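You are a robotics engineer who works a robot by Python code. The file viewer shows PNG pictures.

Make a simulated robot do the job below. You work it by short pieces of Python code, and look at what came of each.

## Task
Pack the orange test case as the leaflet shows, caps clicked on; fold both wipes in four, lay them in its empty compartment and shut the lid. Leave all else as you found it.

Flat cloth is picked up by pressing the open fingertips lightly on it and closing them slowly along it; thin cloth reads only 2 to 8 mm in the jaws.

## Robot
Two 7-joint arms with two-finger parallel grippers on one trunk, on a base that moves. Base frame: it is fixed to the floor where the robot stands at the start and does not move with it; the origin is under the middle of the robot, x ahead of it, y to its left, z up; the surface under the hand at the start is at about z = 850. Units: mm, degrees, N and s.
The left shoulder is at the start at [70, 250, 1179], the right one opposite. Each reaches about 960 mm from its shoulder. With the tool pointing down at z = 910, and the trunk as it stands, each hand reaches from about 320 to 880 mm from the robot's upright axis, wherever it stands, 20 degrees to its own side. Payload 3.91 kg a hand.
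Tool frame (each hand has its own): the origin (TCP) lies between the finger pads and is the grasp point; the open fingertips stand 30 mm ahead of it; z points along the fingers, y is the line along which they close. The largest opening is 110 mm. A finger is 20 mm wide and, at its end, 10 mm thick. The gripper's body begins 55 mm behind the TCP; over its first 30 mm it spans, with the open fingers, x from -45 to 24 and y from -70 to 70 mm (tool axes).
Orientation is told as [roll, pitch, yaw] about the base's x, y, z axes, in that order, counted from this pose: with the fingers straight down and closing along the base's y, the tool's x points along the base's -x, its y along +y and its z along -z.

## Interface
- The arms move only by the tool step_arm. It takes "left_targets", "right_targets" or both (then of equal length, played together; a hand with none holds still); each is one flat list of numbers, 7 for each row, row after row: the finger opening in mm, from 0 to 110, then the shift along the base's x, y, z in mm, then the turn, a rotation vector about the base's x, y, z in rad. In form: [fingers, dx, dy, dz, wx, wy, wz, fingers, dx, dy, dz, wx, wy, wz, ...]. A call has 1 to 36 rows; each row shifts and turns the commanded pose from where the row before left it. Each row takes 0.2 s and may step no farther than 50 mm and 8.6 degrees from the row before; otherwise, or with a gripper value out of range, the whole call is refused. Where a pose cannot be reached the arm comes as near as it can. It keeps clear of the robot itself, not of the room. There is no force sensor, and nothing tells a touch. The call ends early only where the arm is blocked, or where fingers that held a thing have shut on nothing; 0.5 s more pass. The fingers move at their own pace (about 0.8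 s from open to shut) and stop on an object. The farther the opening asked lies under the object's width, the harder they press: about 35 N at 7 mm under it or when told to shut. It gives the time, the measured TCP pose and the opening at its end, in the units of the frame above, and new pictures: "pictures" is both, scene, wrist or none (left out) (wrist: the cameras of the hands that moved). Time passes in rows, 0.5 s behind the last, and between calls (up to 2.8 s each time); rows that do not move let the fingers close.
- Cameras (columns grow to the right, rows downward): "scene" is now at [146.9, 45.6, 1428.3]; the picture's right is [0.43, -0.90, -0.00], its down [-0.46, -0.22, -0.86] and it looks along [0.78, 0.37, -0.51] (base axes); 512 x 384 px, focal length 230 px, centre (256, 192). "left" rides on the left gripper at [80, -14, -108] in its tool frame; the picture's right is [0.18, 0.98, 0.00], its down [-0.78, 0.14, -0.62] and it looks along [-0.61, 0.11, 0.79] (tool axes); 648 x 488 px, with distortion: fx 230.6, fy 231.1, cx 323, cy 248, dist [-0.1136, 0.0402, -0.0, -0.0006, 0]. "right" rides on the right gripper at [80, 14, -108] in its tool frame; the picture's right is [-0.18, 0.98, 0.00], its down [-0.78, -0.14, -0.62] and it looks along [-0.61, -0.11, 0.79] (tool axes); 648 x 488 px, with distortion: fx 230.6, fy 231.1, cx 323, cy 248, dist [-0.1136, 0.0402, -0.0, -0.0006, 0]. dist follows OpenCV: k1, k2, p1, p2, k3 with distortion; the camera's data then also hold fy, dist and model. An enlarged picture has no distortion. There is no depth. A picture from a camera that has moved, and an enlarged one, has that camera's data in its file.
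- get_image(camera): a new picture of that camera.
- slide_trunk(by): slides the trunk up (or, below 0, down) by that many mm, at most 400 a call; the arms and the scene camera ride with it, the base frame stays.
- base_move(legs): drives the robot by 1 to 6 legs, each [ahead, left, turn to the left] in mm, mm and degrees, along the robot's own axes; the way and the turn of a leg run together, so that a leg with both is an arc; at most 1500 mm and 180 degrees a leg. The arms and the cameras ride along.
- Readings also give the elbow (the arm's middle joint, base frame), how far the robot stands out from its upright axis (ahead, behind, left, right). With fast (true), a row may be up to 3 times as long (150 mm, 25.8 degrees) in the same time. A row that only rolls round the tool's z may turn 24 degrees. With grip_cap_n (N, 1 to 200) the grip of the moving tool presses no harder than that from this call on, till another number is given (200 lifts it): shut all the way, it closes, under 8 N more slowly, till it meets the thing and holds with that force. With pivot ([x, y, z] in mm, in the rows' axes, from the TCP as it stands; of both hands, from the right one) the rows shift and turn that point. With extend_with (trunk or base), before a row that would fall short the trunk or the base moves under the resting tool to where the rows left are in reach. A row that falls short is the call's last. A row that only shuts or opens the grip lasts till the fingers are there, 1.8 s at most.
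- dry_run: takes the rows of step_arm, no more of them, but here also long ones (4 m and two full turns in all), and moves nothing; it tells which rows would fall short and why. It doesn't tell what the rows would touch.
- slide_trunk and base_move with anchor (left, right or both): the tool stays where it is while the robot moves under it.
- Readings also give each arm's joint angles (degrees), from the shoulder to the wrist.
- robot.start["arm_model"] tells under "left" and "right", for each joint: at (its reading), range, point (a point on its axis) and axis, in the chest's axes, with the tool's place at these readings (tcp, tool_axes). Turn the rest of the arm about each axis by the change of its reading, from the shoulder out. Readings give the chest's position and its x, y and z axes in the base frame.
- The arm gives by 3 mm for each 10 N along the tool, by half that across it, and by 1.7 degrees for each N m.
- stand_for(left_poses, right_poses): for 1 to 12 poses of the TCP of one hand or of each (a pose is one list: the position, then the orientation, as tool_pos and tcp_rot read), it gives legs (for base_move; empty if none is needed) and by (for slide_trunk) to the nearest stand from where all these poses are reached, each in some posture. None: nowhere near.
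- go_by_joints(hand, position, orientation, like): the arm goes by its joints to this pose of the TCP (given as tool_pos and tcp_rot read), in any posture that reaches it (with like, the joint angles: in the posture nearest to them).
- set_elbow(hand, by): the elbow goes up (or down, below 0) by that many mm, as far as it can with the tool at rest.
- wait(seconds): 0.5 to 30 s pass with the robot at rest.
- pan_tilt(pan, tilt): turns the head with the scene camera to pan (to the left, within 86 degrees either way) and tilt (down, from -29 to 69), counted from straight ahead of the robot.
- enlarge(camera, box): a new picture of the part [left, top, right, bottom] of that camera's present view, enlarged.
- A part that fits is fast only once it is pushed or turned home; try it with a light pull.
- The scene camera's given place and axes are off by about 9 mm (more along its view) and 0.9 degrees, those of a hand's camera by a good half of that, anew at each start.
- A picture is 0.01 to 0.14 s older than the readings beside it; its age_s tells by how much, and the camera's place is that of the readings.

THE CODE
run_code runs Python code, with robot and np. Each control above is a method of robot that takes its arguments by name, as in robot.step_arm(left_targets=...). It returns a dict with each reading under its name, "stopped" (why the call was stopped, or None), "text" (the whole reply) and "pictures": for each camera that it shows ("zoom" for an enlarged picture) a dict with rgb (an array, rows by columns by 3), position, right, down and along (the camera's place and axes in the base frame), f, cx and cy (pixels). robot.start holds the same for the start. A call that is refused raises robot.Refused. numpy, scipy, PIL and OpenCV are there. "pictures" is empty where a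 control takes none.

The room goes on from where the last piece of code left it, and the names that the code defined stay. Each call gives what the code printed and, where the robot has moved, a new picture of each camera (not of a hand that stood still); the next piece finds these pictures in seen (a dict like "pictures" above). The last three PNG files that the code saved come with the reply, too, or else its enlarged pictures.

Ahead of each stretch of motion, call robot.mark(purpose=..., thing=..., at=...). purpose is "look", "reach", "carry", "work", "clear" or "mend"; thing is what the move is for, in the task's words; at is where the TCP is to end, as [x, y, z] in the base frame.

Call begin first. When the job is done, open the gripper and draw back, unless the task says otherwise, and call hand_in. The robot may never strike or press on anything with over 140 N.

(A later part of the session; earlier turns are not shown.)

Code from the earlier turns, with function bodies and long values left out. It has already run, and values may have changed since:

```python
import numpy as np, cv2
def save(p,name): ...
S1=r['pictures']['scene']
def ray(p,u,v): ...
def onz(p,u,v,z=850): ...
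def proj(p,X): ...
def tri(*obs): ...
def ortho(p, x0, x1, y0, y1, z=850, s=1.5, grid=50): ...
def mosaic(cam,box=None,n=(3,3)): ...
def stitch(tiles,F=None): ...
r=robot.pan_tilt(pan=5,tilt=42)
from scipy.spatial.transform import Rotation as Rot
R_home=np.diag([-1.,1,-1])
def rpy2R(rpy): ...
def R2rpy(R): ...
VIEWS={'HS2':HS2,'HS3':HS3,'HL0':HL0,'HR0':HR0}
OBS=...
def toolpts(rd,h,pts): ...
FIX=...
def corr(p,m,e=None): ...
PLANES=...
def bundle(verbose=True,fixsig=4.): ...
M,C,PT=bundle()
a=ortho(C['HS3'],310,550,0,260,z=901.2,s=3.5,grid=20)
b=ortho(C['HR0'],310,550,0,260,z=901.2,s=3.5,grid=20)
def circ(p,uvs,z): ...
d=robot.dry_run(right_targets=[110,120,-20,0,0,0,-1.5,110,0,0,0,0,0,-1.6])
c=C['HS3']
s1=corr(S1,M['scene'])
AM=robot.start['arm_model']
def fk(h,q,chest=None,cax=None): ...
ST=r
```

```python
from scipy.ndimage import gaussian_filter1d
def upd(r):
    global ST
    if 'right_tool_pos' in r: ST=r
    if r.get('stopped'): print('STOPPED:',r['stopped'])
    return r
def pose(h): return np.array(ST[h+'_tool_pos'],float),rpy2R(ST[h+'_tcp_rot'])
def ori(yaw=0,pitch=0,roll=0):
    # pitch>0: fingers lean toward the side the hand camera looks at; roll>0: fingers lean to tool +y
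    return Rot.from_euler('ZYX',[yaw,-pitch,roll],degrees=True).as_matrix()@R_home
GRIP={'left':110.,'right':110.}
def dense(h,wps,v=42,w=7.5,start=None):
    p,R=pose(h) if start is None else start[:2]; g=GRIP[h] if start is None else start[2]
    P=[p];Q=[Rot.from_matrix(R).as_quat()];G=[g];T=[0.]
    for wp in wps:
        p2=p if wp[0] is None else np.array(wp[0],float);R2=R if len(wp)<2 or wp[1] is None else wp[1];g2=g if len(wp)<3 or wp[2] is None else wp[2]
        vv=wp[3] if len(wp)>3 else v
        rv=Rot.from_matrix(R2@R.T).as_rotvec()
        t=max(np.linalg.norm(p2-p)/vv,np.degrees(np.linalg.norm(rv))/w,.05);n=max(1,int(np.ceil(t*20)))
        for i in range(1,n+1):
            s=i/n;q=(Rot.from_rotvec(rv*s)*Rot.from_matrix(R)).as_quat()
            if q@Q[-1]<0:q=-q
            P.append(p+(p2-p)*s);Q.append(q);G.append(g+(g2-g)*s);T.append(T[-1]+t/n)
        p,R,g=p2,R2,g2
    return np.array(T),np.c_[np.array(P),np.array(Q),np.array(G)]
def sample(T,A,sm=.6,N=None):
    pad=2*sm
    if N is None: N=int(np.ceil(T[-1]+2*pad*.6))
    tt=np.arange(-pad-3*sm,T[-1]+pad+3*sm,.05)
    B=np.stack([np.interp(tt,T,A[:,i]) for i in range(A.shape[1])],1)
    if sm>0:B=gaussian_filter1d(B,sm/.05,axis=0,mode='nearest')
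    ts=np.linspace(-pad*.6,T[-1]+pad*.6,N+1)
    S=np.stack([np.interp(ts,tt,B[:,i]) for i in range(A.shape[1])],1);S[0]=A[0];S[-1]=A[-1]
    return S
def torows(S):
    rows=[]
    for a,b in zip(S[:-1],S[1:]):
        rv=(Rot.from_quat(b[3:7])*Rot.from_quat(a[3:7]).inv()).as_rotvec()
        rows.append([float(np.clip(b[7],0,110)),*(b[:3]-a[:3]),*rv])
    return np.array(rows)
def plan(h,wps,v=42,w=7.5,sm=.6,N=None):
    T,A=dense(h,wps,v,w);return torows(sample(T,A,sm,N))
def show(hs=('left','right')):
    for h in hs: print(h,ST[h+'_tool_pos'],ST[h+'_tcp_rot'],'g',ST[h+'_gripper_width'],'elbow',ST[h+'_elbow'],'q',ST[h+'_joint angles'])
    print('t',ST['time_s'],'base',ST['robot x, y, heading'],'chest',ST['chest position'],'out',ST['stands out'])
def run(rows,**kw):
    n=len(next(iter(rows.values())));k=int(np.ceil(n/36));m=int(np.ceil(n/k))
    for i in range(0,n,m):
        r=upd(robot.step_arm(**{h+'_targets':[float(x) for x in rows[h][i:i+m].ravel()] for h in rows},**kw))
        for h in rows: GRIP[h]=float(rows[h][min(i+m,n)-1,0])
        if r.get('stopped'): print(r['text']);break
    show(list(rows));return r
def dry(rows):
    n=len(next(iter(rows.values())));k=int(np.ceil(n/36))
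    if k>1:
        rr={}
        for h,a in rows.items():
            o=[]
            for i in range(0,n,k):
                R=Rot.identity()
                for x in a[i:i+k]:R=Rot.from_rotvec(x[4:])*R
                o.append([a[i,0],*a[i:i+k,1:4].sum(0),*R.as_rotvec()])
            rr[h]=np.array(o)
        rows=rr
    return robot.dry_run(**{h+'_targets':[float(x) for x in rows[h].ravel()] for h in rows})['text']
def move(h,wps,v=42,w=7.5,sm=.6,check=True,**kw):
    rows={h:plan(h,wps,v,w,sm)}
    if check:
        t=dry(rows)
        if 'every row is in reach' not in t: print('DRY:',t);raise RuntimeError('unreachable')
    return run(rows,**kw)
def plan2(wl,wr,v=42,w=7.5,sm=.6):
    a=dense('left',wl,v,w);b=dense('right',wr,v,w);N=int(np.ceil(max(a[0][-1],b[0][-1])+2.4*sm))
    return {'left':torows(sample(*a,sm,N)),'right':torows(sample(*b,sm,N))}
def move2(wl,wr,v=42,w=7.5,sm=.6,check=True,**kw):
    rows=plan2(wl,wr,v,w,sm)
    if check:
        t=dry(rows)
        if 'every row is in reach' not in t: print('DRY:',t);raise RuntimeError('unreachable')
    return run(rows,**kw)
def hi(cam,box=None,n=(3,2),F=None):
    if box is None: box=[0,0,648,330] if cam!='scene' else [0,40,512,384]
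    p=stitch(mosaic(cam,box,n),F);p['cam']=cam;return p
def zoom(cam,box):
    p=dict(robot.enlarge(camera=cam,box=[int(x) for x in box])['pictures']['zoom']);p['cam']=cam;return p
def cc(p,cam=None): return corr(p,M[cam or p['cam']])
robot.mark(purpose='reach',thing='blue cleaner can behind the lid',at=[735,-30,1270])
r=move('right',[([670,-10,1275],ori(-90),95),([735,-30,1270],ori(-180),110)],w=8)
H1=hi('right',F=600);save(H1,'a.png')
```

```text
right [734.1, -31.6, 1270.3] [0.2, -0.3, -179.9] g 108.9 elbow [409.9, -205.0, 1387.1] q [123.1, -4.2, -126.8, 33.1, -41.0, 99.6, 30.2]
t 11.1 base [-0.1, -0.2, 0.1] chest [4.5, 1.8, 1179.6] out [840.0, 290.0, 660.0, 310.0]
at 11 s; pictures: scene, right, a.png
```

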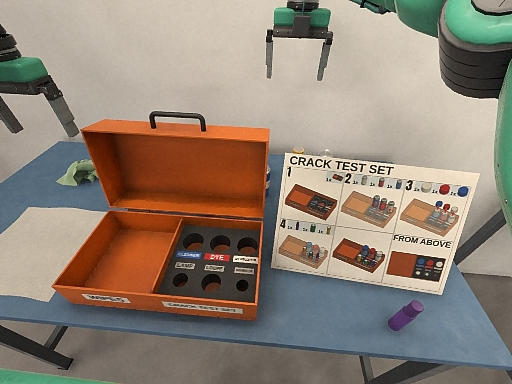

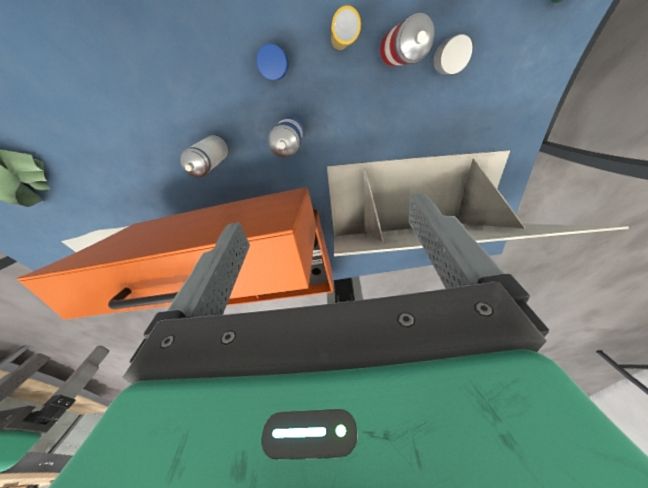

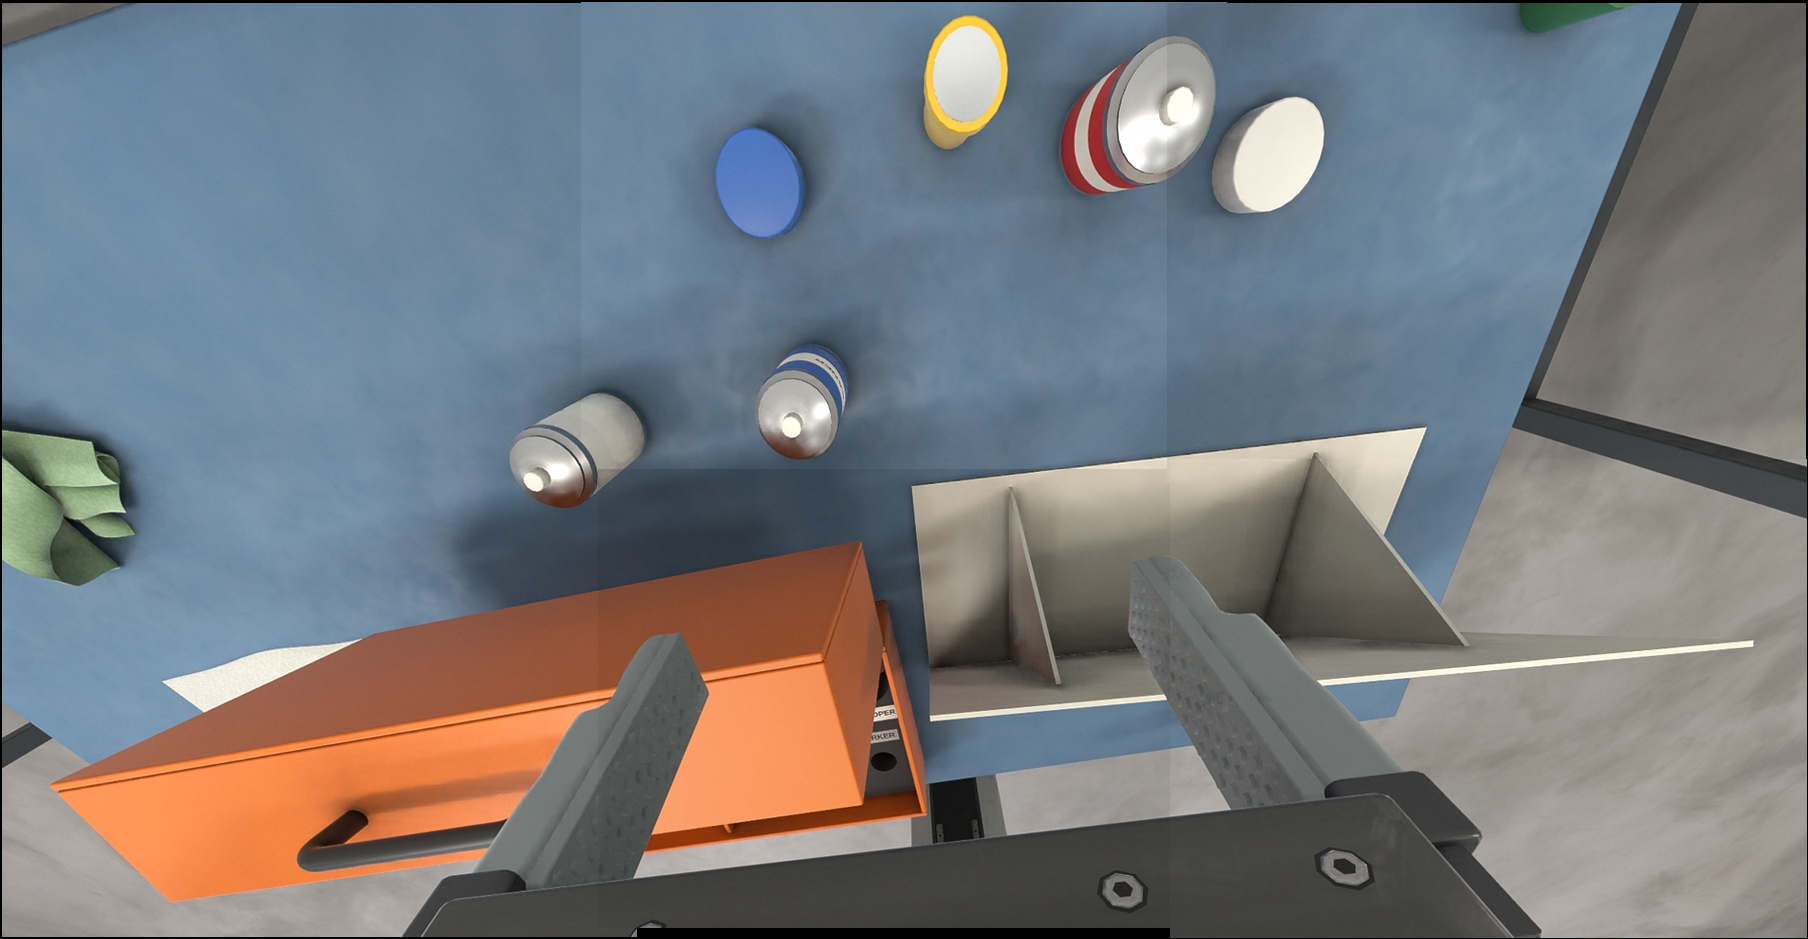

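```python
VIEWS['H1']=H1
OBS['H1']=dict(standB=(912,487),leafTL=(931,718),leafTR=(1753,644),lidRB=(822,655),lidRF=(861,803),lidLB=(53,785),lidLF=(173,901),lamptop=(967,73),rednoz=(1181,104),wFarL=(163,682),rimFR=(925,815),hmarker=(883,761))
OBS['HS3'].update(leafTR=(1669,491),rimFR=(895,942),hmarker=(843,880))
M,C,PT=bundle()
for k in('lamptop','rednoz','leafTR','leafTL','lidRB','lidRF','lidLB','hmarker','rimFR','dyeBL'):print(k,PT[k])
c=C['H1'];zn=PT['rednoz'][2]
print('blue',onz(c,791,426,zn),'white',onz(c,534,482,zn))
print('bluecap',tri((c,758,182),(C['HR0'],1329,937)))
def cyl_overlay(p,cyls,im=None,col=(0,255,0)):
    im=p['rgb'].copy() if im is None else im
    a=np.linspace(0,2*np.pi,48,endpoint=False)
    for x,y,z,d in cyls:
        uv=proj(p,np.c_[x+d/2*np.cos(a),y+d/2*np.sin(a),np.full(48,z)])
        for u,v in uv: cv2.circle(im,(int(round(u)),int(round(v))),1,col,-1)
    return im
Z1=zoom('right',[160,90,340,200]);Z2=zoom('right',[240,0,490,100]);Z3=zoom('right',[310,265,380,315])
Z1=corr(Z1,M['right']);
for k in('position','right','down','along'): Z1[k]=c[k];Z2[k]=c[k]
save(Z1,'a.png');save(Z2,'b.png');save(Z3,'c.png')
print('column',[ (onz(c,925,782,z),onz(c,996,777,z)) for z in(600,700,800)])
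```

```text
cost 44.927718633058944 planes {'table': np.float64(853.8), 'foam': np.float64(900.3), 'rim': np.float64(934.2)}
scene [ 2.43  7.42 -7.24 -0.34  0.48 -1.11]
left [-3.74  0.71  4.52  0.21  0.56  0.16]
right [-1.3  -4.06 10.09  0.19  0.11  0.13]
HS2 [-0.01 -0.   -0.08  0.   -0.   -0.01] rms 1.8 {'lidLF': np.float64(4.5), 'dyeFR': np.float64(3.7)}
HS3 [-0.09 -0.06  0.03 -0.01  0.01  0.01] rms 0.8 {}
HL0 [1.56 0.28 1.78 0.38 0.1  0.1 ] rms 0.8 {}
HR0 [ 0.05  0.08 -0.67 -0.07 -0.08 -0.07] rms 0.7 {}
H1 [-0.69  0.15 -0.52 -0.18 -0.12  0.06] rms 1.0 {}
lamptop [864.6 -88.8 963.4]
rednoz [ 834.7 -181.2  986. ]
leafTR [ 573.5 -443.  1112.6]
leafTL [ 602.6  -25.2 1112.8]
lidRB [ 668.6   16.7 1137.4]
lidRF [ 583.1   15.2 1151. ]
lidLB [ 662.1  441.9 1137. ]
hmarker [375.9  48.9 899.3]
rimFR [325.2  11.7 937.1]
dyeBL [448.  152.8 900.4]
blue [734.4  32.3 986. ] white [731.5 199.  986. ]
bluecap (array([851.5,  33.7, 878.1]), [0.0, 0.0])
column [(array([ 31. ,  43.8, 600. ]), array([ 19.9, -83.8, 600. ])), (array([132.9,  32.4, 700. ]), array([123.3, -78.6, 700. ])), (array([234.8,  20.9, 800. ]), array([226.6, -73.4, 800. ]))]
at 11 s; pictures: a.png, b.png, c.png
```

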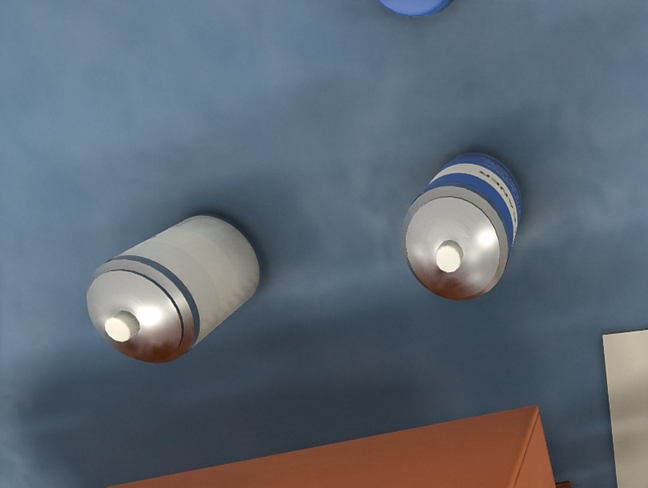

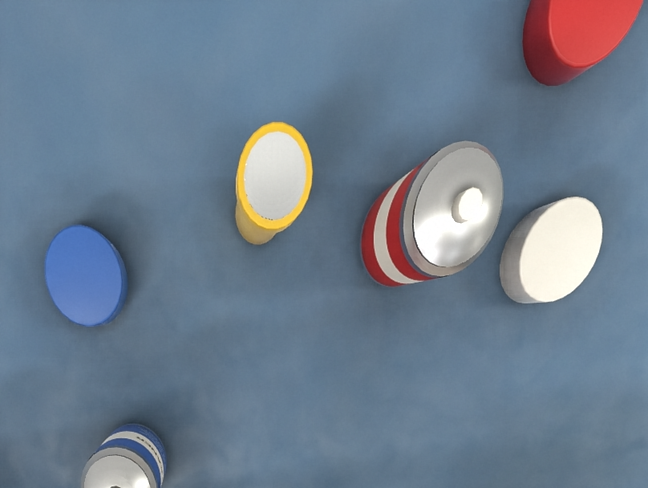

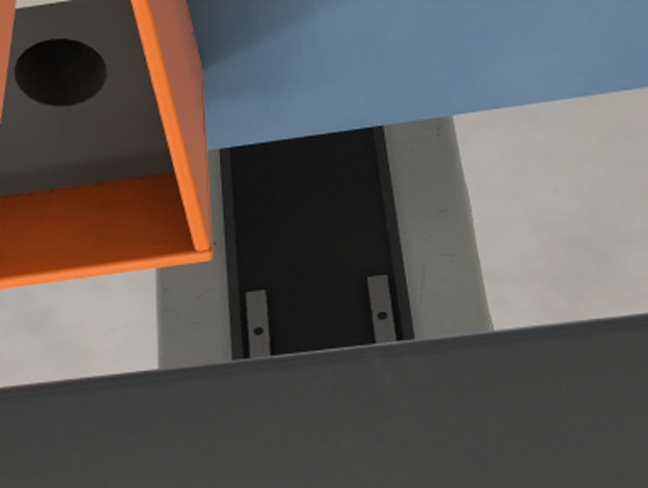

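```python
def obox(c,ax,half): return (np.array(c,float),np.array(ax,float),np.array(half,float))
def rz(a): return Rot.from_euler('z',a,degrees=True).as_matrix()
Rc=rz(0.85)
def lidbox(ang=100.5):
    a=np.radians(ang); u=np.array([-np.cos(a),0,np.sin(a)]); n=np.array([np.sin(a),0,np.cos(a)]); y=np.array([0,1.,0])
    u,n,y=Rc@u,Rc@n,Rc@y; h=np.array([540.5,228.5,938])
    return dict(lidback=obox(h+u*108+n*84,[u,y,n],[108,213,3]),lidtop=obox(h+u*214+n*43,[u,y,n],[3,213,44]),
      lidR=obox(h+u*108+n*43-y*211,[u,y,n],[108,2,44]),lidL=obox(h+u*108+n*43+y*211,[u,y,n],[108,2,44]),lidbot=obox(h+u*2+n*43,[u,y,n],[2,213,44]),
      handle=obox(h+u*237+n*38,[u,y,n],[21,67,7]))
OB=lidbox()
a=PT['leafTL']-PT['leafBL'];b=PT['leafTR']-PT['leafTL'];n_=np.cross(a,b)
OB['leaflet']=obox((PT['leafBL']+PT['leafTR'])/2,[a/np.linalg.norm(a),b/np.linalg.norm(b),n_/np.linalg.norm(n_)],[np.linalg.norm(a)/2,np.linalg.norm(b)/2,2])
OB['wall']=obox([1100,0,1000],np.eye(3),[100,3000,1000])
def bdist(P,b):
    q=np.abs((P-b[0])@b[1].T)-b[2];return np.linalg.norm(np.maximum(q,0),axis=1)+np.minimum(q.max(1),0)
def grid3(x,y,z,s=10):
    f=lambda a:np.linspace(a[0],a[1],max(2,int(abs(a[1]-a[0])/s)+1))
    return np.stack(np.meshgrid(f(x),f(y),f(z)),-1).reshape(-1,3)
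def handpts(h,g):
    cy=14 if h=='right' else -14
    fing=np.vstack([grid3([-10,10],[s*g/2,s*(g/2+10)],[8,30],7) for s in(1,-1)]+[grid3([-10,10],[s*g/2,s*(g/2+16)],[-55,8],7) for s in(1,-1)])
    return dict(fing=fing,body=np.vstack([grid3([-25,24],[-70,70],[-85,-55]),grid3([-45,35],[-68,68],[-130,-80])]),cam=grid3([55,106],[cy-25,cy+25],[-145,-92]))
def clearance(h,p,R,elbow=None,sh=None,g=70,obs=None):
    obs=obs or OB;out={}
    parts={k:(p+v@R.T,0) for k,v in handpts(h,g).items()}
    W=p-R[:,2]*190;s=np.linspace(0,1,25)[:,None]
    parts['wrist']=(p-R[:,2]*(135+55*s),48)
    if elbow is not None:
        parts['fore']=(W+(elbow-W)*s*.7,45);parts['elbow']=(W+(elbow-W)*(.7+.3*s),75)
        if sh is not None: parts['upper']=(elbow+(sh-elbow)*s,75)
    for k,(P,r_) in parts.items():
        d={o:bdist(P,b).min()-r_ for o,b in obs.items()};o=min(d,key=d.get);out[k]=(int(d[o]),o)
    return out
def elbow_at(sh,W,sw,side):
    d=W-sh;L=np.linalg.norm(d);d/=L;a=(400**2-370**2+L*L)/(2*L)
    if L>768:return None,L
    r_=np.sqrt(400**2-a*a);up=np.array([0,0,1.])-d*d[2];up/=np.linalg.norm(up);o=np.cross(up,d)*side
    return sh+d*a+r_*(up*np.cos(np.radians(sw))+o*np.sin(np.radians(sw))),L
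tests=[('blue','right',[734,32,955],ori(180,15)),('white','left',[731,199,955],ori(170,15)),('red','right',[835,-181,955],ori(0,10)),('bcap','right',[851,34,888],ori(180,0)),('bcap0','right',[851,34,888],ori(0,0)),
('rcap','right',[908,-268,888],ori(0,0)),('wcap','right',[797,-277,888],ori(0,0)),('loupe','right',[858,-438,930],ori(0,0))]
for bx,tz in[(180,1400),(220,1400),(220,1300)]:
  print('base',bx,'trunk',tz)
  for nme,h,p,R in tests:
    side=1 if h=='left' else -1;sh=np.array([70+bx,250*side,tz],float);p=np.array(p,float)
    o=[]
    for sw in(0,45):
        e,L=elbow_at(sh,p-R[:,2]*190,sw,side)
        if e is None:o.append('far');continue
        cl=clearance(h,p,R,e,sh);k=min(cl,key=lambda k:cl[k][0]);o.append((k,cl[k],cl['fore'][0]))
    print(' ',nme,int(L),o)
```

```text
base 180 trunk 1400
  blue 657 [('fore', (55, 'lidtop'), 55), ('body', (58, 'lidback'), 59)]
  white 593 [('body', (45, 'lidback'), 61), ('body', (45, 'lidback'), 56)]
  red 613 [('cam', (113, 'leaflet'), 152), ('cam', (113, 'leaflet'), 150)]
  bcap 738 [('cam', (43, 'wall'), 52), ('cam', (43, 'wall'), 69)]
  bcap0 738 [('fore', (52, 'lidtop'), 52), ('fore', (69, 'lidtop'), 69)]
  rcap 732 [('wrist', (44, 'wall'), 47), ('wrist', (44, 'wall'), 47)]
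  wcap 635 [('cam', (127, 'leaflet'), 133), ('elbow', (110, 'leaflet'), 114)]
  loupe 695 [('wrist', (94, 'wall'), 97), ('wrist', (94, 'wall'), 97)]
base 220 trunk 1400
  blue 625 [('body', (58, 'lidback'), 60), ('body', (58, 'lidback'), 64)]
  white 558 [('body', (45, 'lidback'), 64), ('body', (45, 'lidback'), 61)]
  red 577 [('cam', (113, 'leaflet'), 152), ('cam', (113, 'leaflet'), 152)]
  bcap 706 [('cam', (43, 'wall'), 73), ('cam', (43, 'wall'), 92)]
  bcap0 706 [('fore', (73, 'lidtop'), 73), ('fore', (92, 'lidtop'), 92)]
  rcap 697 [('wrist', (44, 'wall'), 47), ('wrist', (44, 'wall'), 47)]
  wcap 601 [('cam', (127, 'leaflet'), 145), ('cam', (127, 'leaflet'), 128)]
  loupe 660 [('wrist', (94, 'wall'), 97), ('wrist', (94, 'wall'), 97)]
base 220 trunk 1300
  blue 590 [('fore', (56, 'lidtop'), 56), ('body', (58, 'lidback'), 63)]
  white 518 [('body', (45, 'lidback'), 61), ('body', (45, 'lidback'), 57)]
  red 540 [('cam', (113, 'leaflet'), 152), ('cam', (113, 'leaflet'), 152)]
  bcap 666 [('cam', (43, 'wall'), 71), ('cam', (43, 'wall'), 98)]
  bcap0 666 [('fore', (71, 'lidtop'), 71), ('cam', (93, 'lidback'), 98)]
  rcap 656 [('wrist', (44, 'wall'), 47), ('wrist', (44, 'wall'), 47)]
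  wcap 554 [('cam', (127, 'leaflet'), 140), ('elbow', (112, 'leaflet'), 120)]
  loupe 624 [('wrist', (94, 'wall'), 97), ('wrist', (94, 'wall'), 97)]
at 11 s; pictures: none, as the robot has not moved
```

```python
robot.mark(purpose='reach',thing='cans behind the lid',at=[734,-32,1270])
r=upd(robot.slide_trunk(by=200,anchor='right'));show()
r=upd(robot.base_move(legs=[[190,0,0]],anchor='right'));show()
r=upd(robot.pan_tilt(pan=8,tilt=62))
HS4=hi('scene',[0,0,512,384],(4,4),800);save(HS4,'a.png')
```

```text
left [517.7, 457.8, 1402.3] [-0.4, 0.3, 0.0] g 110.1 elbow [163.0, 579.9, 1587.0] q [-19.7, 123.2, 27.9, 98.4, 121.7, -89.7, 22.0]
right [733.1, -31.2, 1269.2] [0.2, -0.3, -180.0] g 108.9 elbow [437.0, -249.0, 1539.1] q [115.4, 2.0, -130.9, 56.2, -45.6, 76.0, 38.8]
t 14.6 base [-0.1, -0.2, 0.1] chest [5.5, 2.2, 1378.7] out [840.0, 290.0, 660.0, 330.0]
left [708.8, 458.1, 1403.1] [-0.4, 0.3, 0.0] g 110.1 elbow [354.1, 578.8, 1587.0] q [-19.8, 123.2, 27.9, 98.2, 121.7, -89.7, 21.9]
right [734.0, -31.4, 1269.9] [0.4, -0.3, -180.0] g 108.9 elbow [561.1, -312.9, 1636.9] q [132.4, 11.2, -131.1, 100.5, -48.1, 60.2, 61.8]
t 18.9 base [189.9, -1.8, 0.1] chest [195.8, 2.1, 1379.4] out [650.0, 290.0, 660.0, 390.0]
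at 20 s; pictures: scene, left, a.png
```

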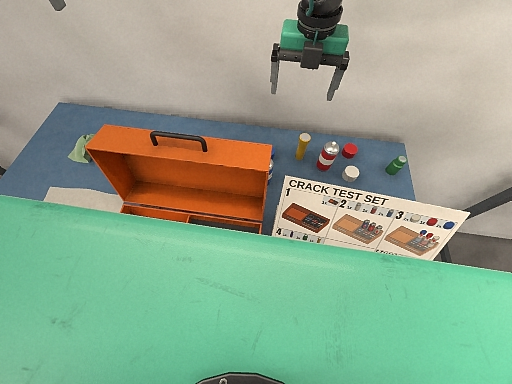

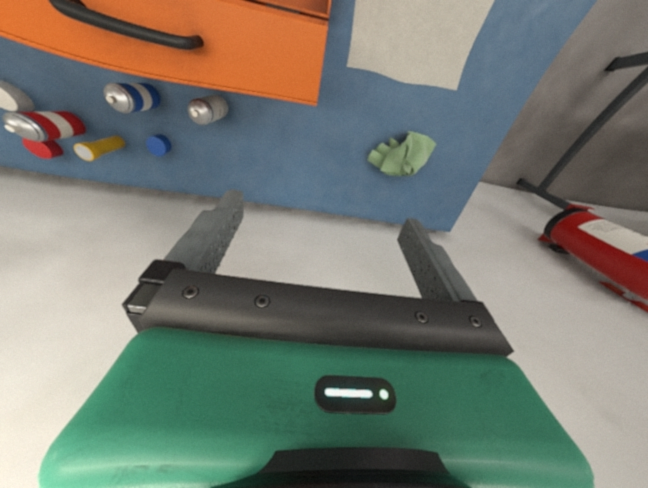

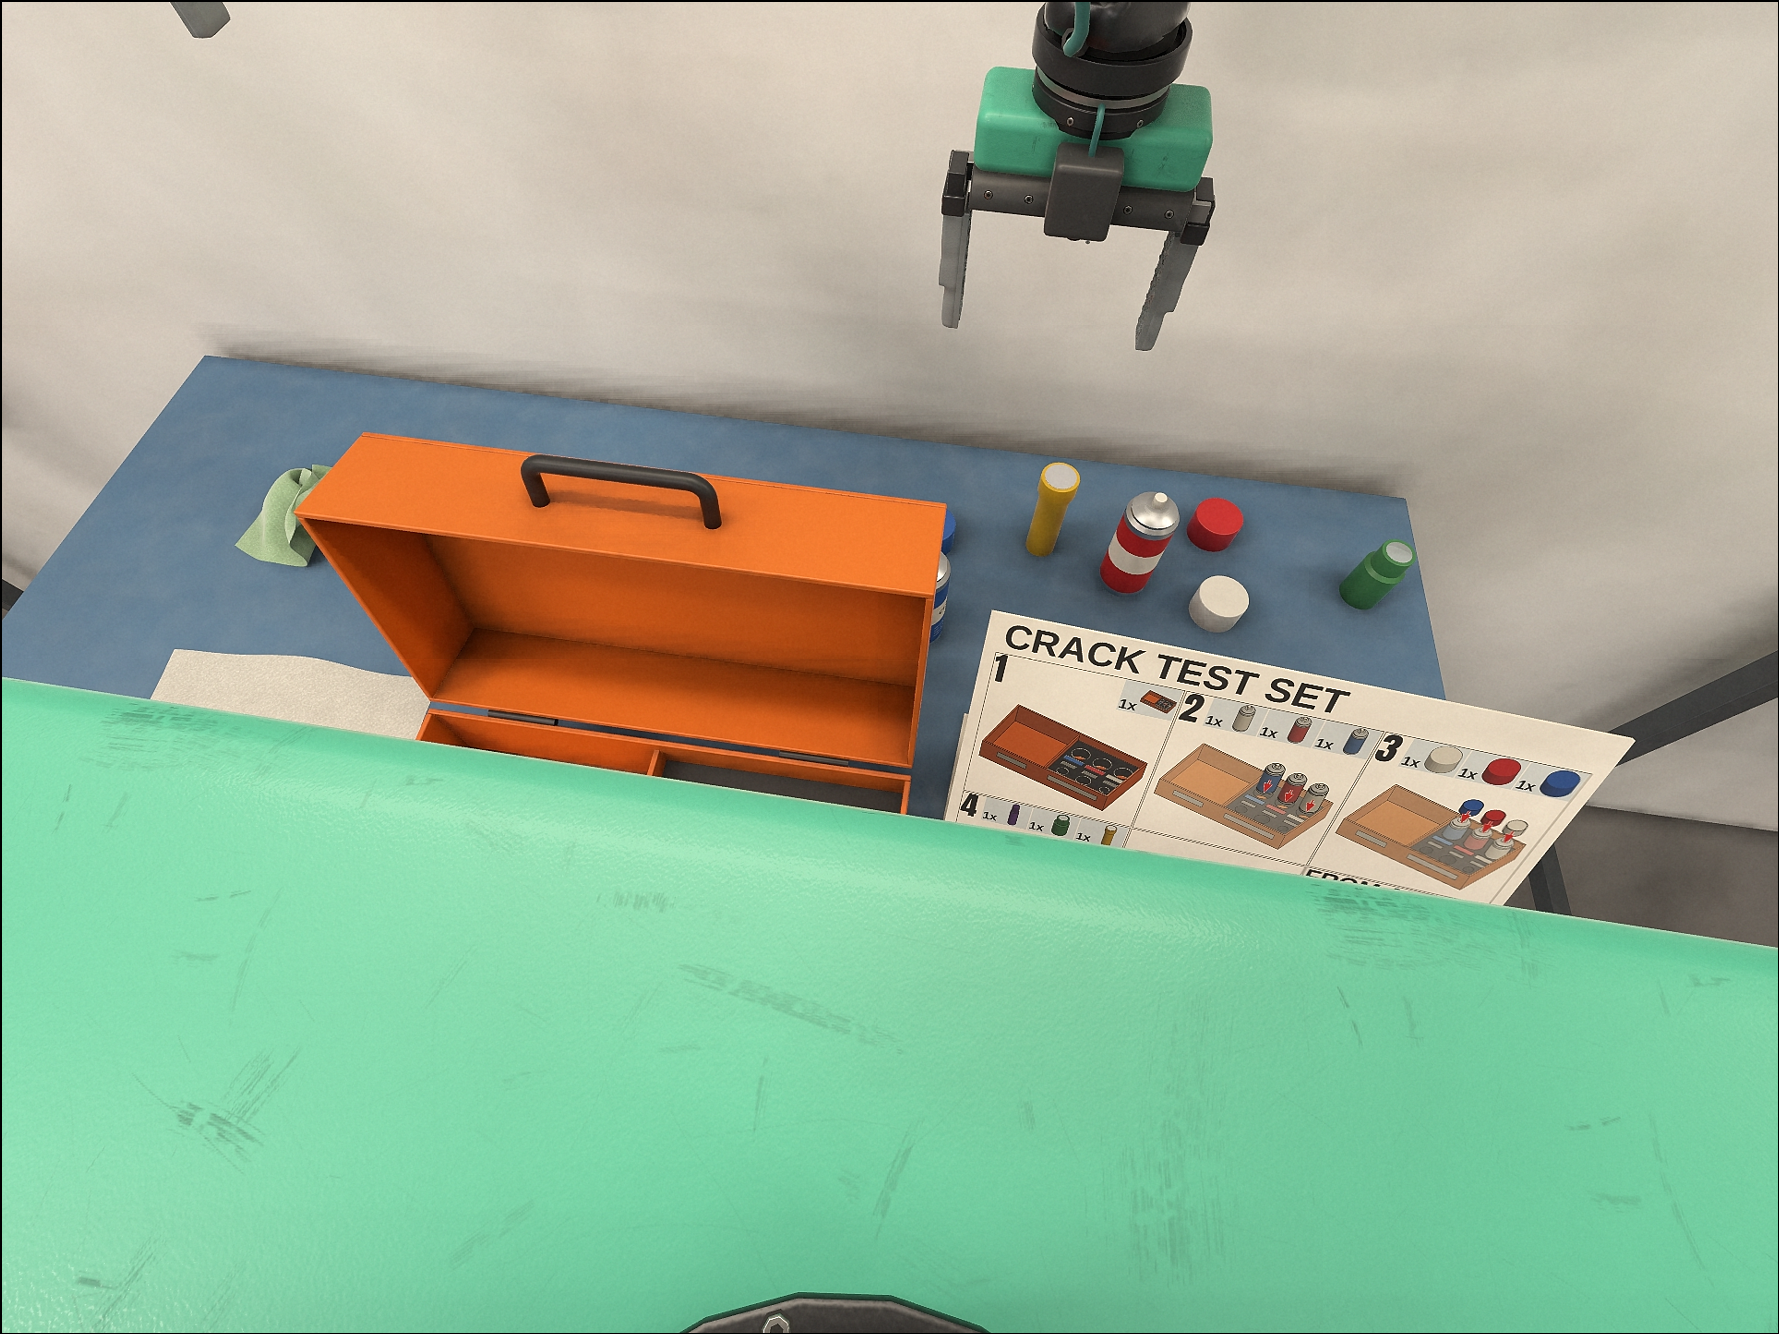

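```python
HL1=hi('left',[0,0,520,250],(4,2),700);save(HL1,'b.png')
Z=zoom('scene',[285,125,415,190]);save(Z,'a.png');ZS4=Z
print(HS4['position'])
```

```text
[ 315.3   12.1 1579.9]
at 20 s; pictures: b.png, a.png
```

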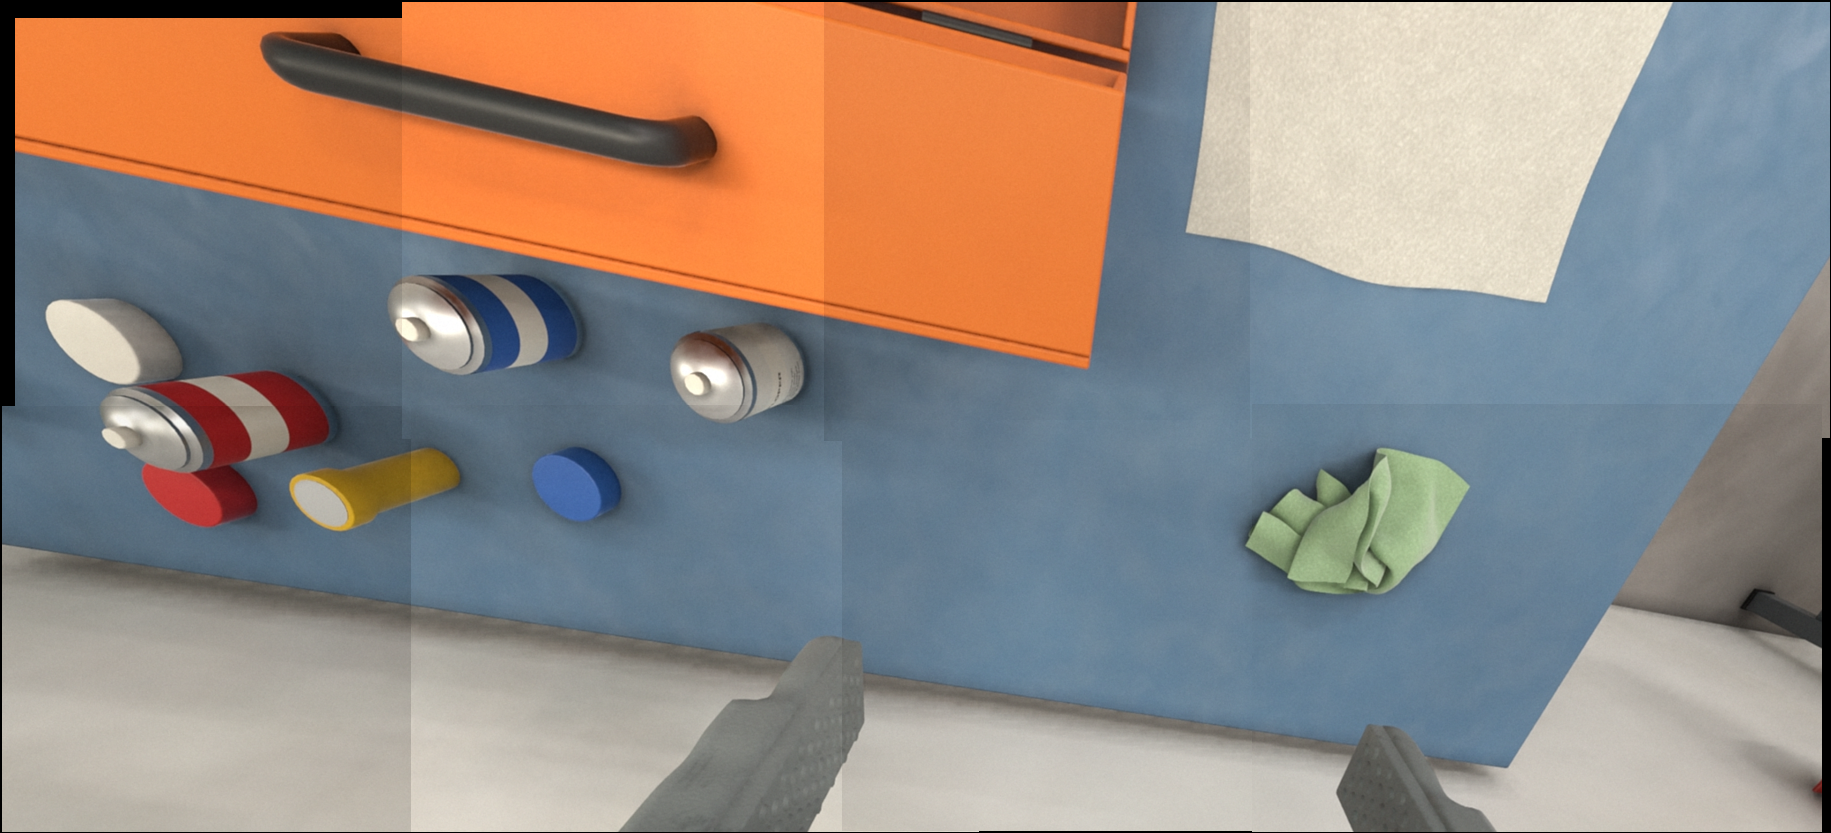

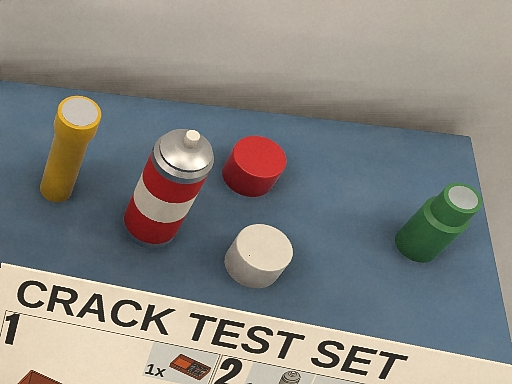

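```python
VIEWS['HS4']=HS4;VIEWS['HL1']=HL1
HS4['sig']=np.array([2.]*3+[.2]*3)
OBS['HS4']=dict(lidLB=(363,433),lidRB=(946,504),lidRF=(936,596),lidLF=(296,513),leafTL=(992,610),leafTR=(1635,738),lamptop=(1060,476),rednoz=(1160,498),wFarL=(174,649),tabFarL=(205,355),rimBL=(428,711),rimBR=(911,776),standB=(964,713),
  rcap=(1218,517),wcap=(1223,597),loupetop=(1399,553))
OBS['HL1']=dict(lidLB=(1088,368),rimBL=(1129,59),wFarL=(1546,302),wFarR=(1186,232),tabFarL=(1507,768),lamptop=(321,501),rednoz=(116,439),bluenoz=(408,329),whitenoz=(695,384),bcap=(569,488),wcap=(94,341),rcap=(181,494))
OBS['H1'].update(bluenoz=(791,426),whitenoz=(534,482),bcap=(758,182),wcap=(1276,154))
OBS['HL0'].update(wFarR=(1279,719));OBS['HR0'].update(loupetop=(687,1073),bcap=(1329,937))
PLANES['table'].append('wFarR')
M,C,PT=bundle()
for k in('lamptop','rednoz','bluenoz','whitenoz','bcap','wcap','rcap','loupetop','hmarker','dyeBL'):print(k,PT[k])
ZT=854
def withpose(z,c):
    z=dict(z)
    for k in('position','right','down','along'): z[k]=c[k]
    return z
z=withpose(ZS4,C['HS4']);z['rgb']=cv2.resize(z['rgb'],None,fx=3,fy=3,interpolation=cv2.INTER_CUBIC);z['f']*=3;z['cx']=z['cx']*3+1;z['cy']=z['cy']*3+1
cy=[]
x,y,_=PT['rednoz'];cy+=[(x,y,ZT,48),(x,y,ZT+108,48)]
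for k in('wcap','rcap'):x,y,t=PT[k];cy+=[(x,y,ZT,48),(x,y,t,48)]
x,y,t=PT['lamptop'];cy+=[(x,y,ZT,26),(x,y,t,32)]
x,y,t=PT['loupetop'];cy+=[(x,y,ZT,36),(x,y,t,28)]
save(cyl_overlay(z,cy),'a.png')
```

```text
cost 56.802064420065754 planes {'table': np.float64(853.6), 'foam': np.float64(900.6), 'rim': np.float64(934.7)}
scene [ 2.25  7.84 -6.94 -0.28  0.56 -1.04]
left [-4.    0.06  4.29 -0.03  0.66  0.2 ]
right [-1.2  -4.2  10.09  0.14  0.07  0.22]
HS2 [ 0.11 -0.09 -0.01 -0.   -0.02 -0.01] rms 1.8 {'lidLF': np.float64(4.1), 'dyeFR': np.float64(3.6)}
HS3 [-0.13  0.    0.1   0.01  0.02  0.01] rms 0.8 {}
HL0 [ 1.97  0.21  2.59  0.29  0.16 -0.04] rms 1.0 {}
HR0 [ 0.33 -0.6  -0.74 -0.03 -0.01 -0.08] rms 0.7 {}
H1 [-0.02 -0.68 -0.7  -0.17 -0.04 -0.02] rms 1.3 {}
HS4 [-0.47  0.68 -1.26 -0.03 -0.02 -0.01] rms 0.9 {}
HL1 [-1.57  1.18 -0.36  0.17 -0.15  0.16] rms 1.0 {}
lamptop [864.  -89.7 963.8]
rednoz [ 834.8 -182.   984.8]
bluenoz [734.6  31.8 985.4]
whitenoz [732.4 198.3 986. ]
bcap [851.3  32.7 878. ]
wcap [ 806.8 -280.4  879.3]
rcap [ 911.9 -279.1  881.2]
loupetop [ 857.1 -441.8  924.6]
hmarker [375.9  49.  900. ]
dyeBL [448.4 152.6 900.6]
at 20 s; pictures: a.png
```

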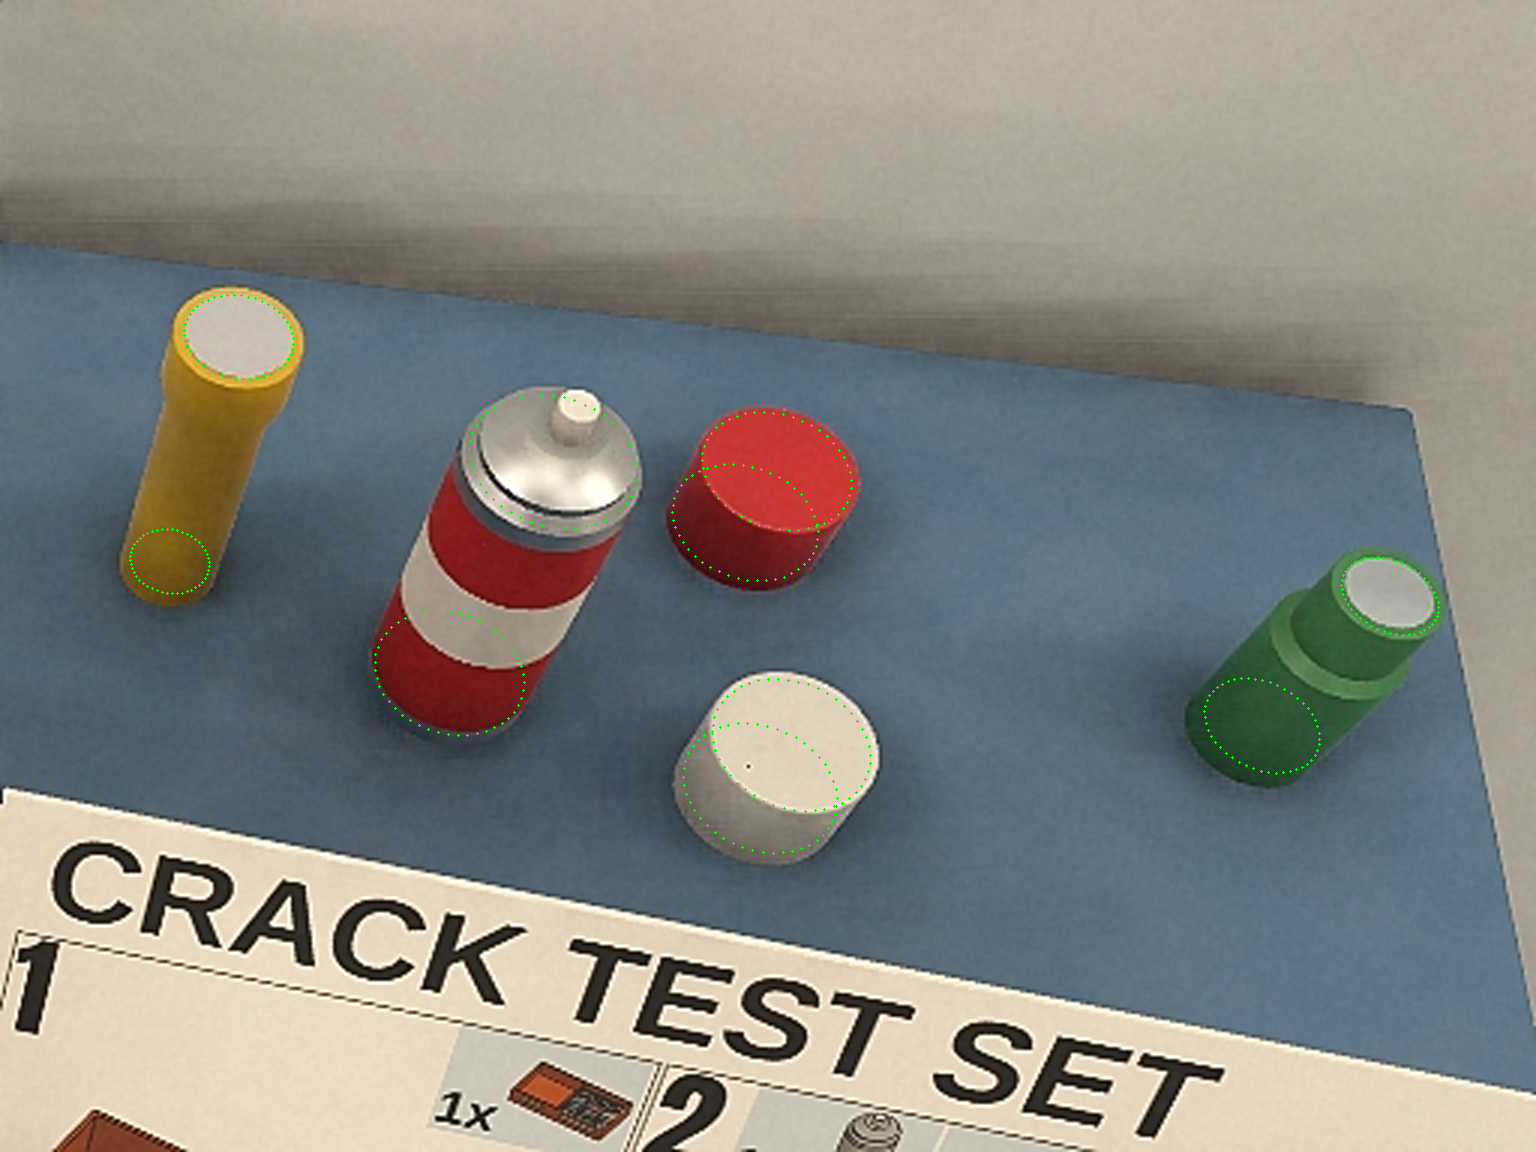

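```python
ZT=851
def tcp(G,R,a=15): return np.array(G,float)-R[:,2]*a
def cl(h,obs=None):
    p,R=pose(h);sh=fk(h,ST[h+'_joint angles'],ST['chest position'],ST['chest axes'])[0][1]
    print('clear',clearance(h,p,R,np.array(ST[h+'_elbow']),sh,ST[h+'_gripper_width'],obs))
Rg=ori(180,15);Gb=np.array([734.6,31.8,951])
pre=tcp(Gb+[8,0,75],Rg)
robot.mark(purpose='reach',thing='blue cleaner can',at=list(tcp(Gb,Rg)))
r=move('right',[([765,10,1200],ori(180,10),90),(pre,Rg,76)])
cl('right')
Z=zoom('right',[200,110,450,300]);save(cyl_overlay(cc(Z),[(*Gb[:2],985,10),(*Gb[:2],960,50),(*Gb[:2],ZT,50)]),'a.png')
```

```text
right [745.5, 31.1, 1040.9] [-0.2, -15.0, -179.8] g 77.1 elbow [658.0, -253.9, 1425.7] q [98.4, 2.9, -126.9, 79.5, -57.0, 62.7, 60.4]
t 22.2 base [189.7, -1.8, 0.1] chest [195.2, 2.1, 1379.4] out [690.0, 290.0, 660.0, 330.0]
clear {'fing': (81, 'lidback'), 'body': (54, 'lidtop'), 'cam': (114, 'wall'), 'wrist': (69, 'lidtop'), 'fore': (109, 'lidtop'), 'elbow': (198, 'leaflet'), 'upper': (226, 'leaflet')}
at 22 s; pictures: scene, right, a.png
```

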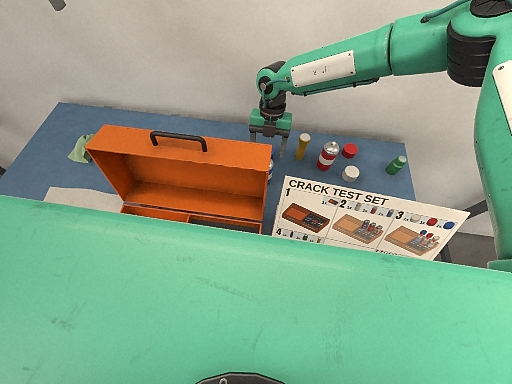

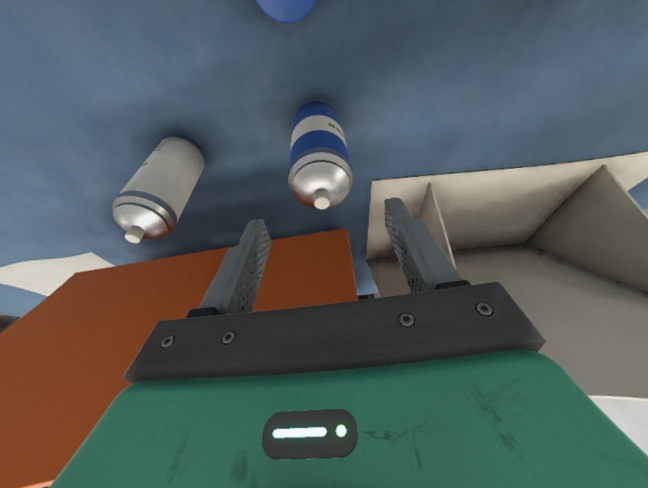

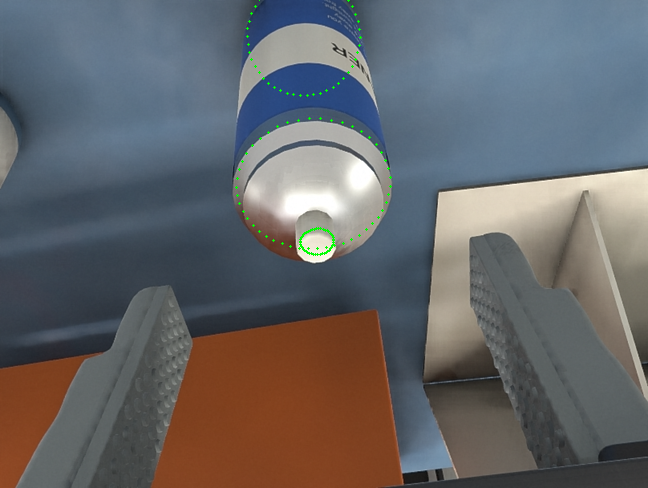

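```python
H2=hi('right',[90,70,630,310],(3,2),700)
save(cyl_overlay(cc(H2),[(*Gb[:2],ZT,50),(*PT['whitenoz'][:2],ZT,50)]),'a.png')
```

```text
at 22 s; pictures: a.png
```

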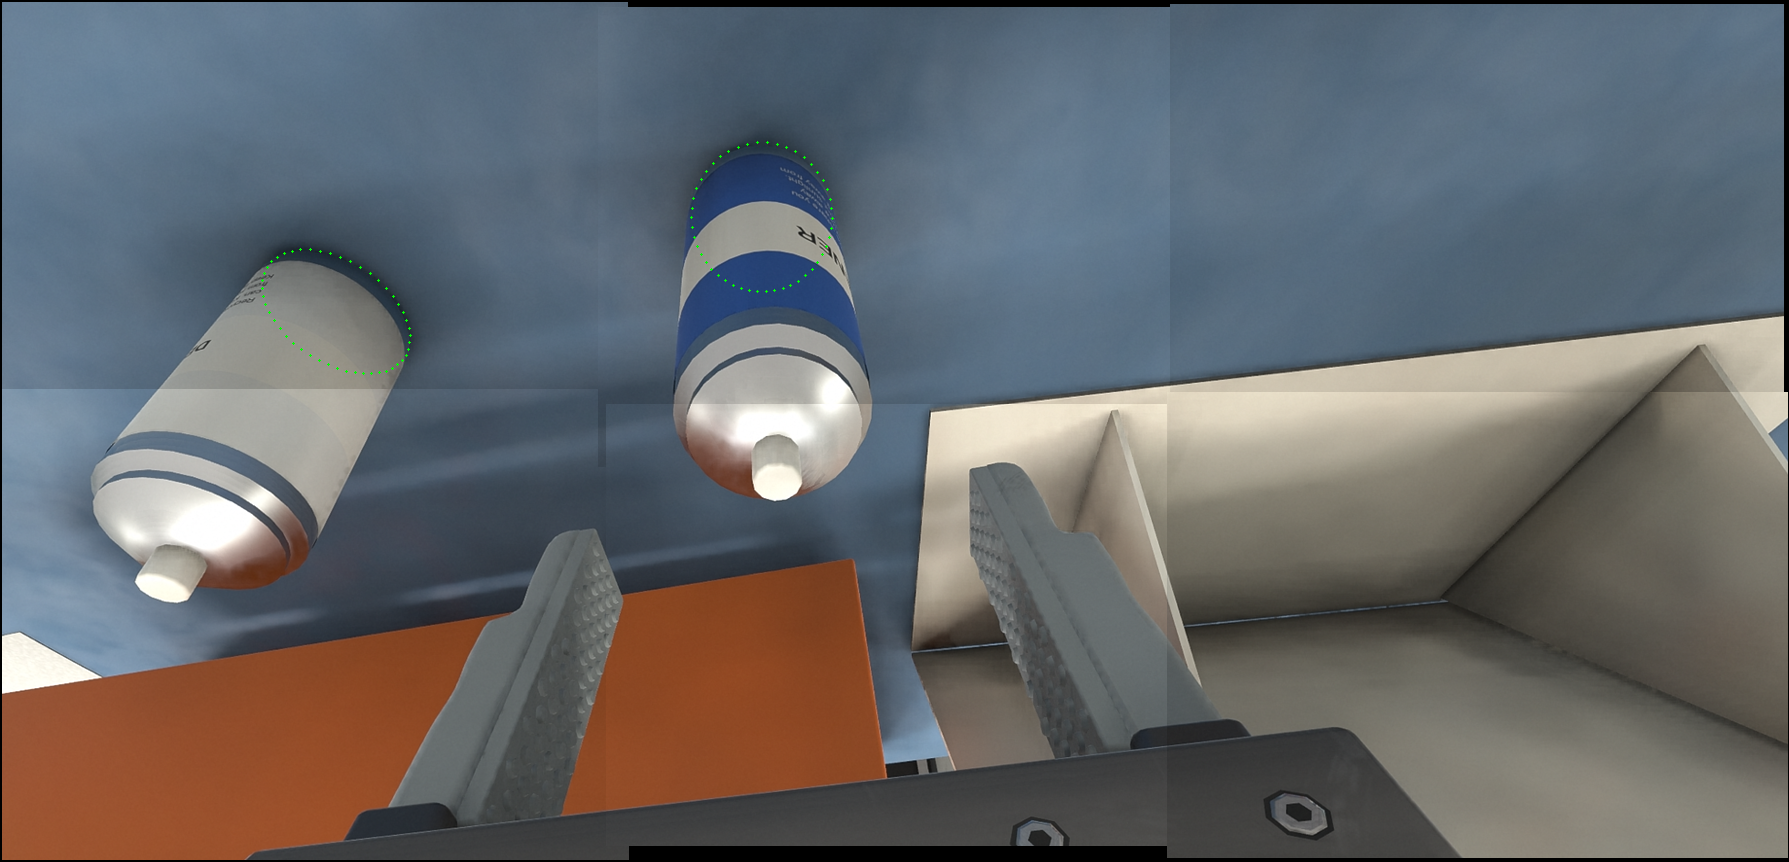

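```python
VIEWS['H2']=H2
OBS['H2']=dict(bluenoz=(777,481),whitenoz=(163,586),standB=(930,411),lidRbb=(855,560),wFarR=(20,632))
OBS['H1'].update(lidRbb=(861,542))
FIX.append(('H2',toolpts(ST,'right',[[10,38.5,30],[-10,38.5,30],[10,-38.5,30],[-10,-38.5,30]]),[(971,468),(970,554),(595,530),(623,600)]))
M,C,PT=bundle()
for k in('bluenoz','whitenoz','rednoz'):print(k,PT[k])
def grip(h,g,n=1,**kw): return run({h:np.array([[g,0,0,0,0,0,0]]*n,float)},**kw)
e=C['H2']['position']-cc(H2)['position']
Gb=np.array([PT['bluenoz'][0]-e[0],PT['bluenoz'][1]-e[1],951]);print(Gb)
r=move('right',[(tcp(Gb,Rg),Rg,70)],v=30)
r=grip('right',0)
cl('right')
GB=ST
HB=hi('right',[220,60,430,310],(1,2),900);save(cyl_overlay(cc(HB),[(*Gb[:2],ZT,50),(*Gb[:2],986,10)]),'a.png')
```

```text
cost 61.78092555584378 planes {'table': np.float64(853.9), 'foam': np.float64(901.0), 'rim': np.float64(935.1)}
scene [ 2.24  7.81 -6.82 -0.27  0.55 -1.06]
left [-4.02  0.08  4.19 -0.03  0.67  0.19]
right [-1.35 -3.8  10.44  0.1   0.1   0.21]
HS2 [ 0.15 -0.15 -0.02 -0.01 -0.02 -0.01] rms 1.8 {'lidLF': np.float64(4.1), 'dyeFR': np.float64(3.5)}
HS3 [-0.11  0.06  0.12  0.01  0.01  0.01] rms 0.8 {}
HL0 [ 1.94  0.1   2.6   0.28  0.16 -0.03] rms 1.0 {}
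HR0 [-0.33 -0.22 -0.6  -0.04  0.02 -0.08] rms 0.7 {}
H1 [ 0.09 -0.6  -0.54 -0.16 -0.1  -0.04] rms 1.3 {}
HS4 [-0.58  0.78 -1.31 -0.03 -0.03 -0.01] rms 0.9 {}
HL1 [-1.73  1.04 -0.05  0.17 -0.15  0.15] rms 1.1 {}
H2 [ 0.3  -0.33 -0.61 -0.05  0.05  0.04] rms 0.4 {}
bluenoz [734.2  31.9 986.9]
whitenoz [732.2 198.3 986.7]
rednoz [ 834.3 -181.5  985.7]
[733.9  32.3 951. ]
right [740.2, 33.9, 965.5] [0.0, -14.9, 179.7] g 71.1 elbow [660.1, -241.1, 1370.1] q [90.3, 0.9, -128.6, 74.4, -61.5, 59.3, 60.6]
t 24.1 base [189.7, -1.8, 0.1] chest [195.2, 2.2, 1379.5] out [690.0, 290.0, 660.0, 320.0]
right [740.2, 33.7, 965.4] [0.1, -15.1, 179.7] g 50.7 elbow [660.0, -241.0, 1369.1] q [90.3, 0.9, -128.5, 74.3, -61.4, 59.6, 60.4]
t 25.2 base [189.7, -1.8, 0.1] chest [195.2, 2.4, 1379.5] out [690.0, 290.0, 660.0, 320.0]
clear {'fing': (89, 'lidback'), 'body': (62, 'lidback'), 'cam': (119, 'wall'), 'wrist': (64, 'lidback'), 'fore': (68, 'lidtop'), 'elbow': (142, 'leaflet'), 'upper': (182, 'leaflet')}
at 25 s; pictures: scene, right, a.png
```

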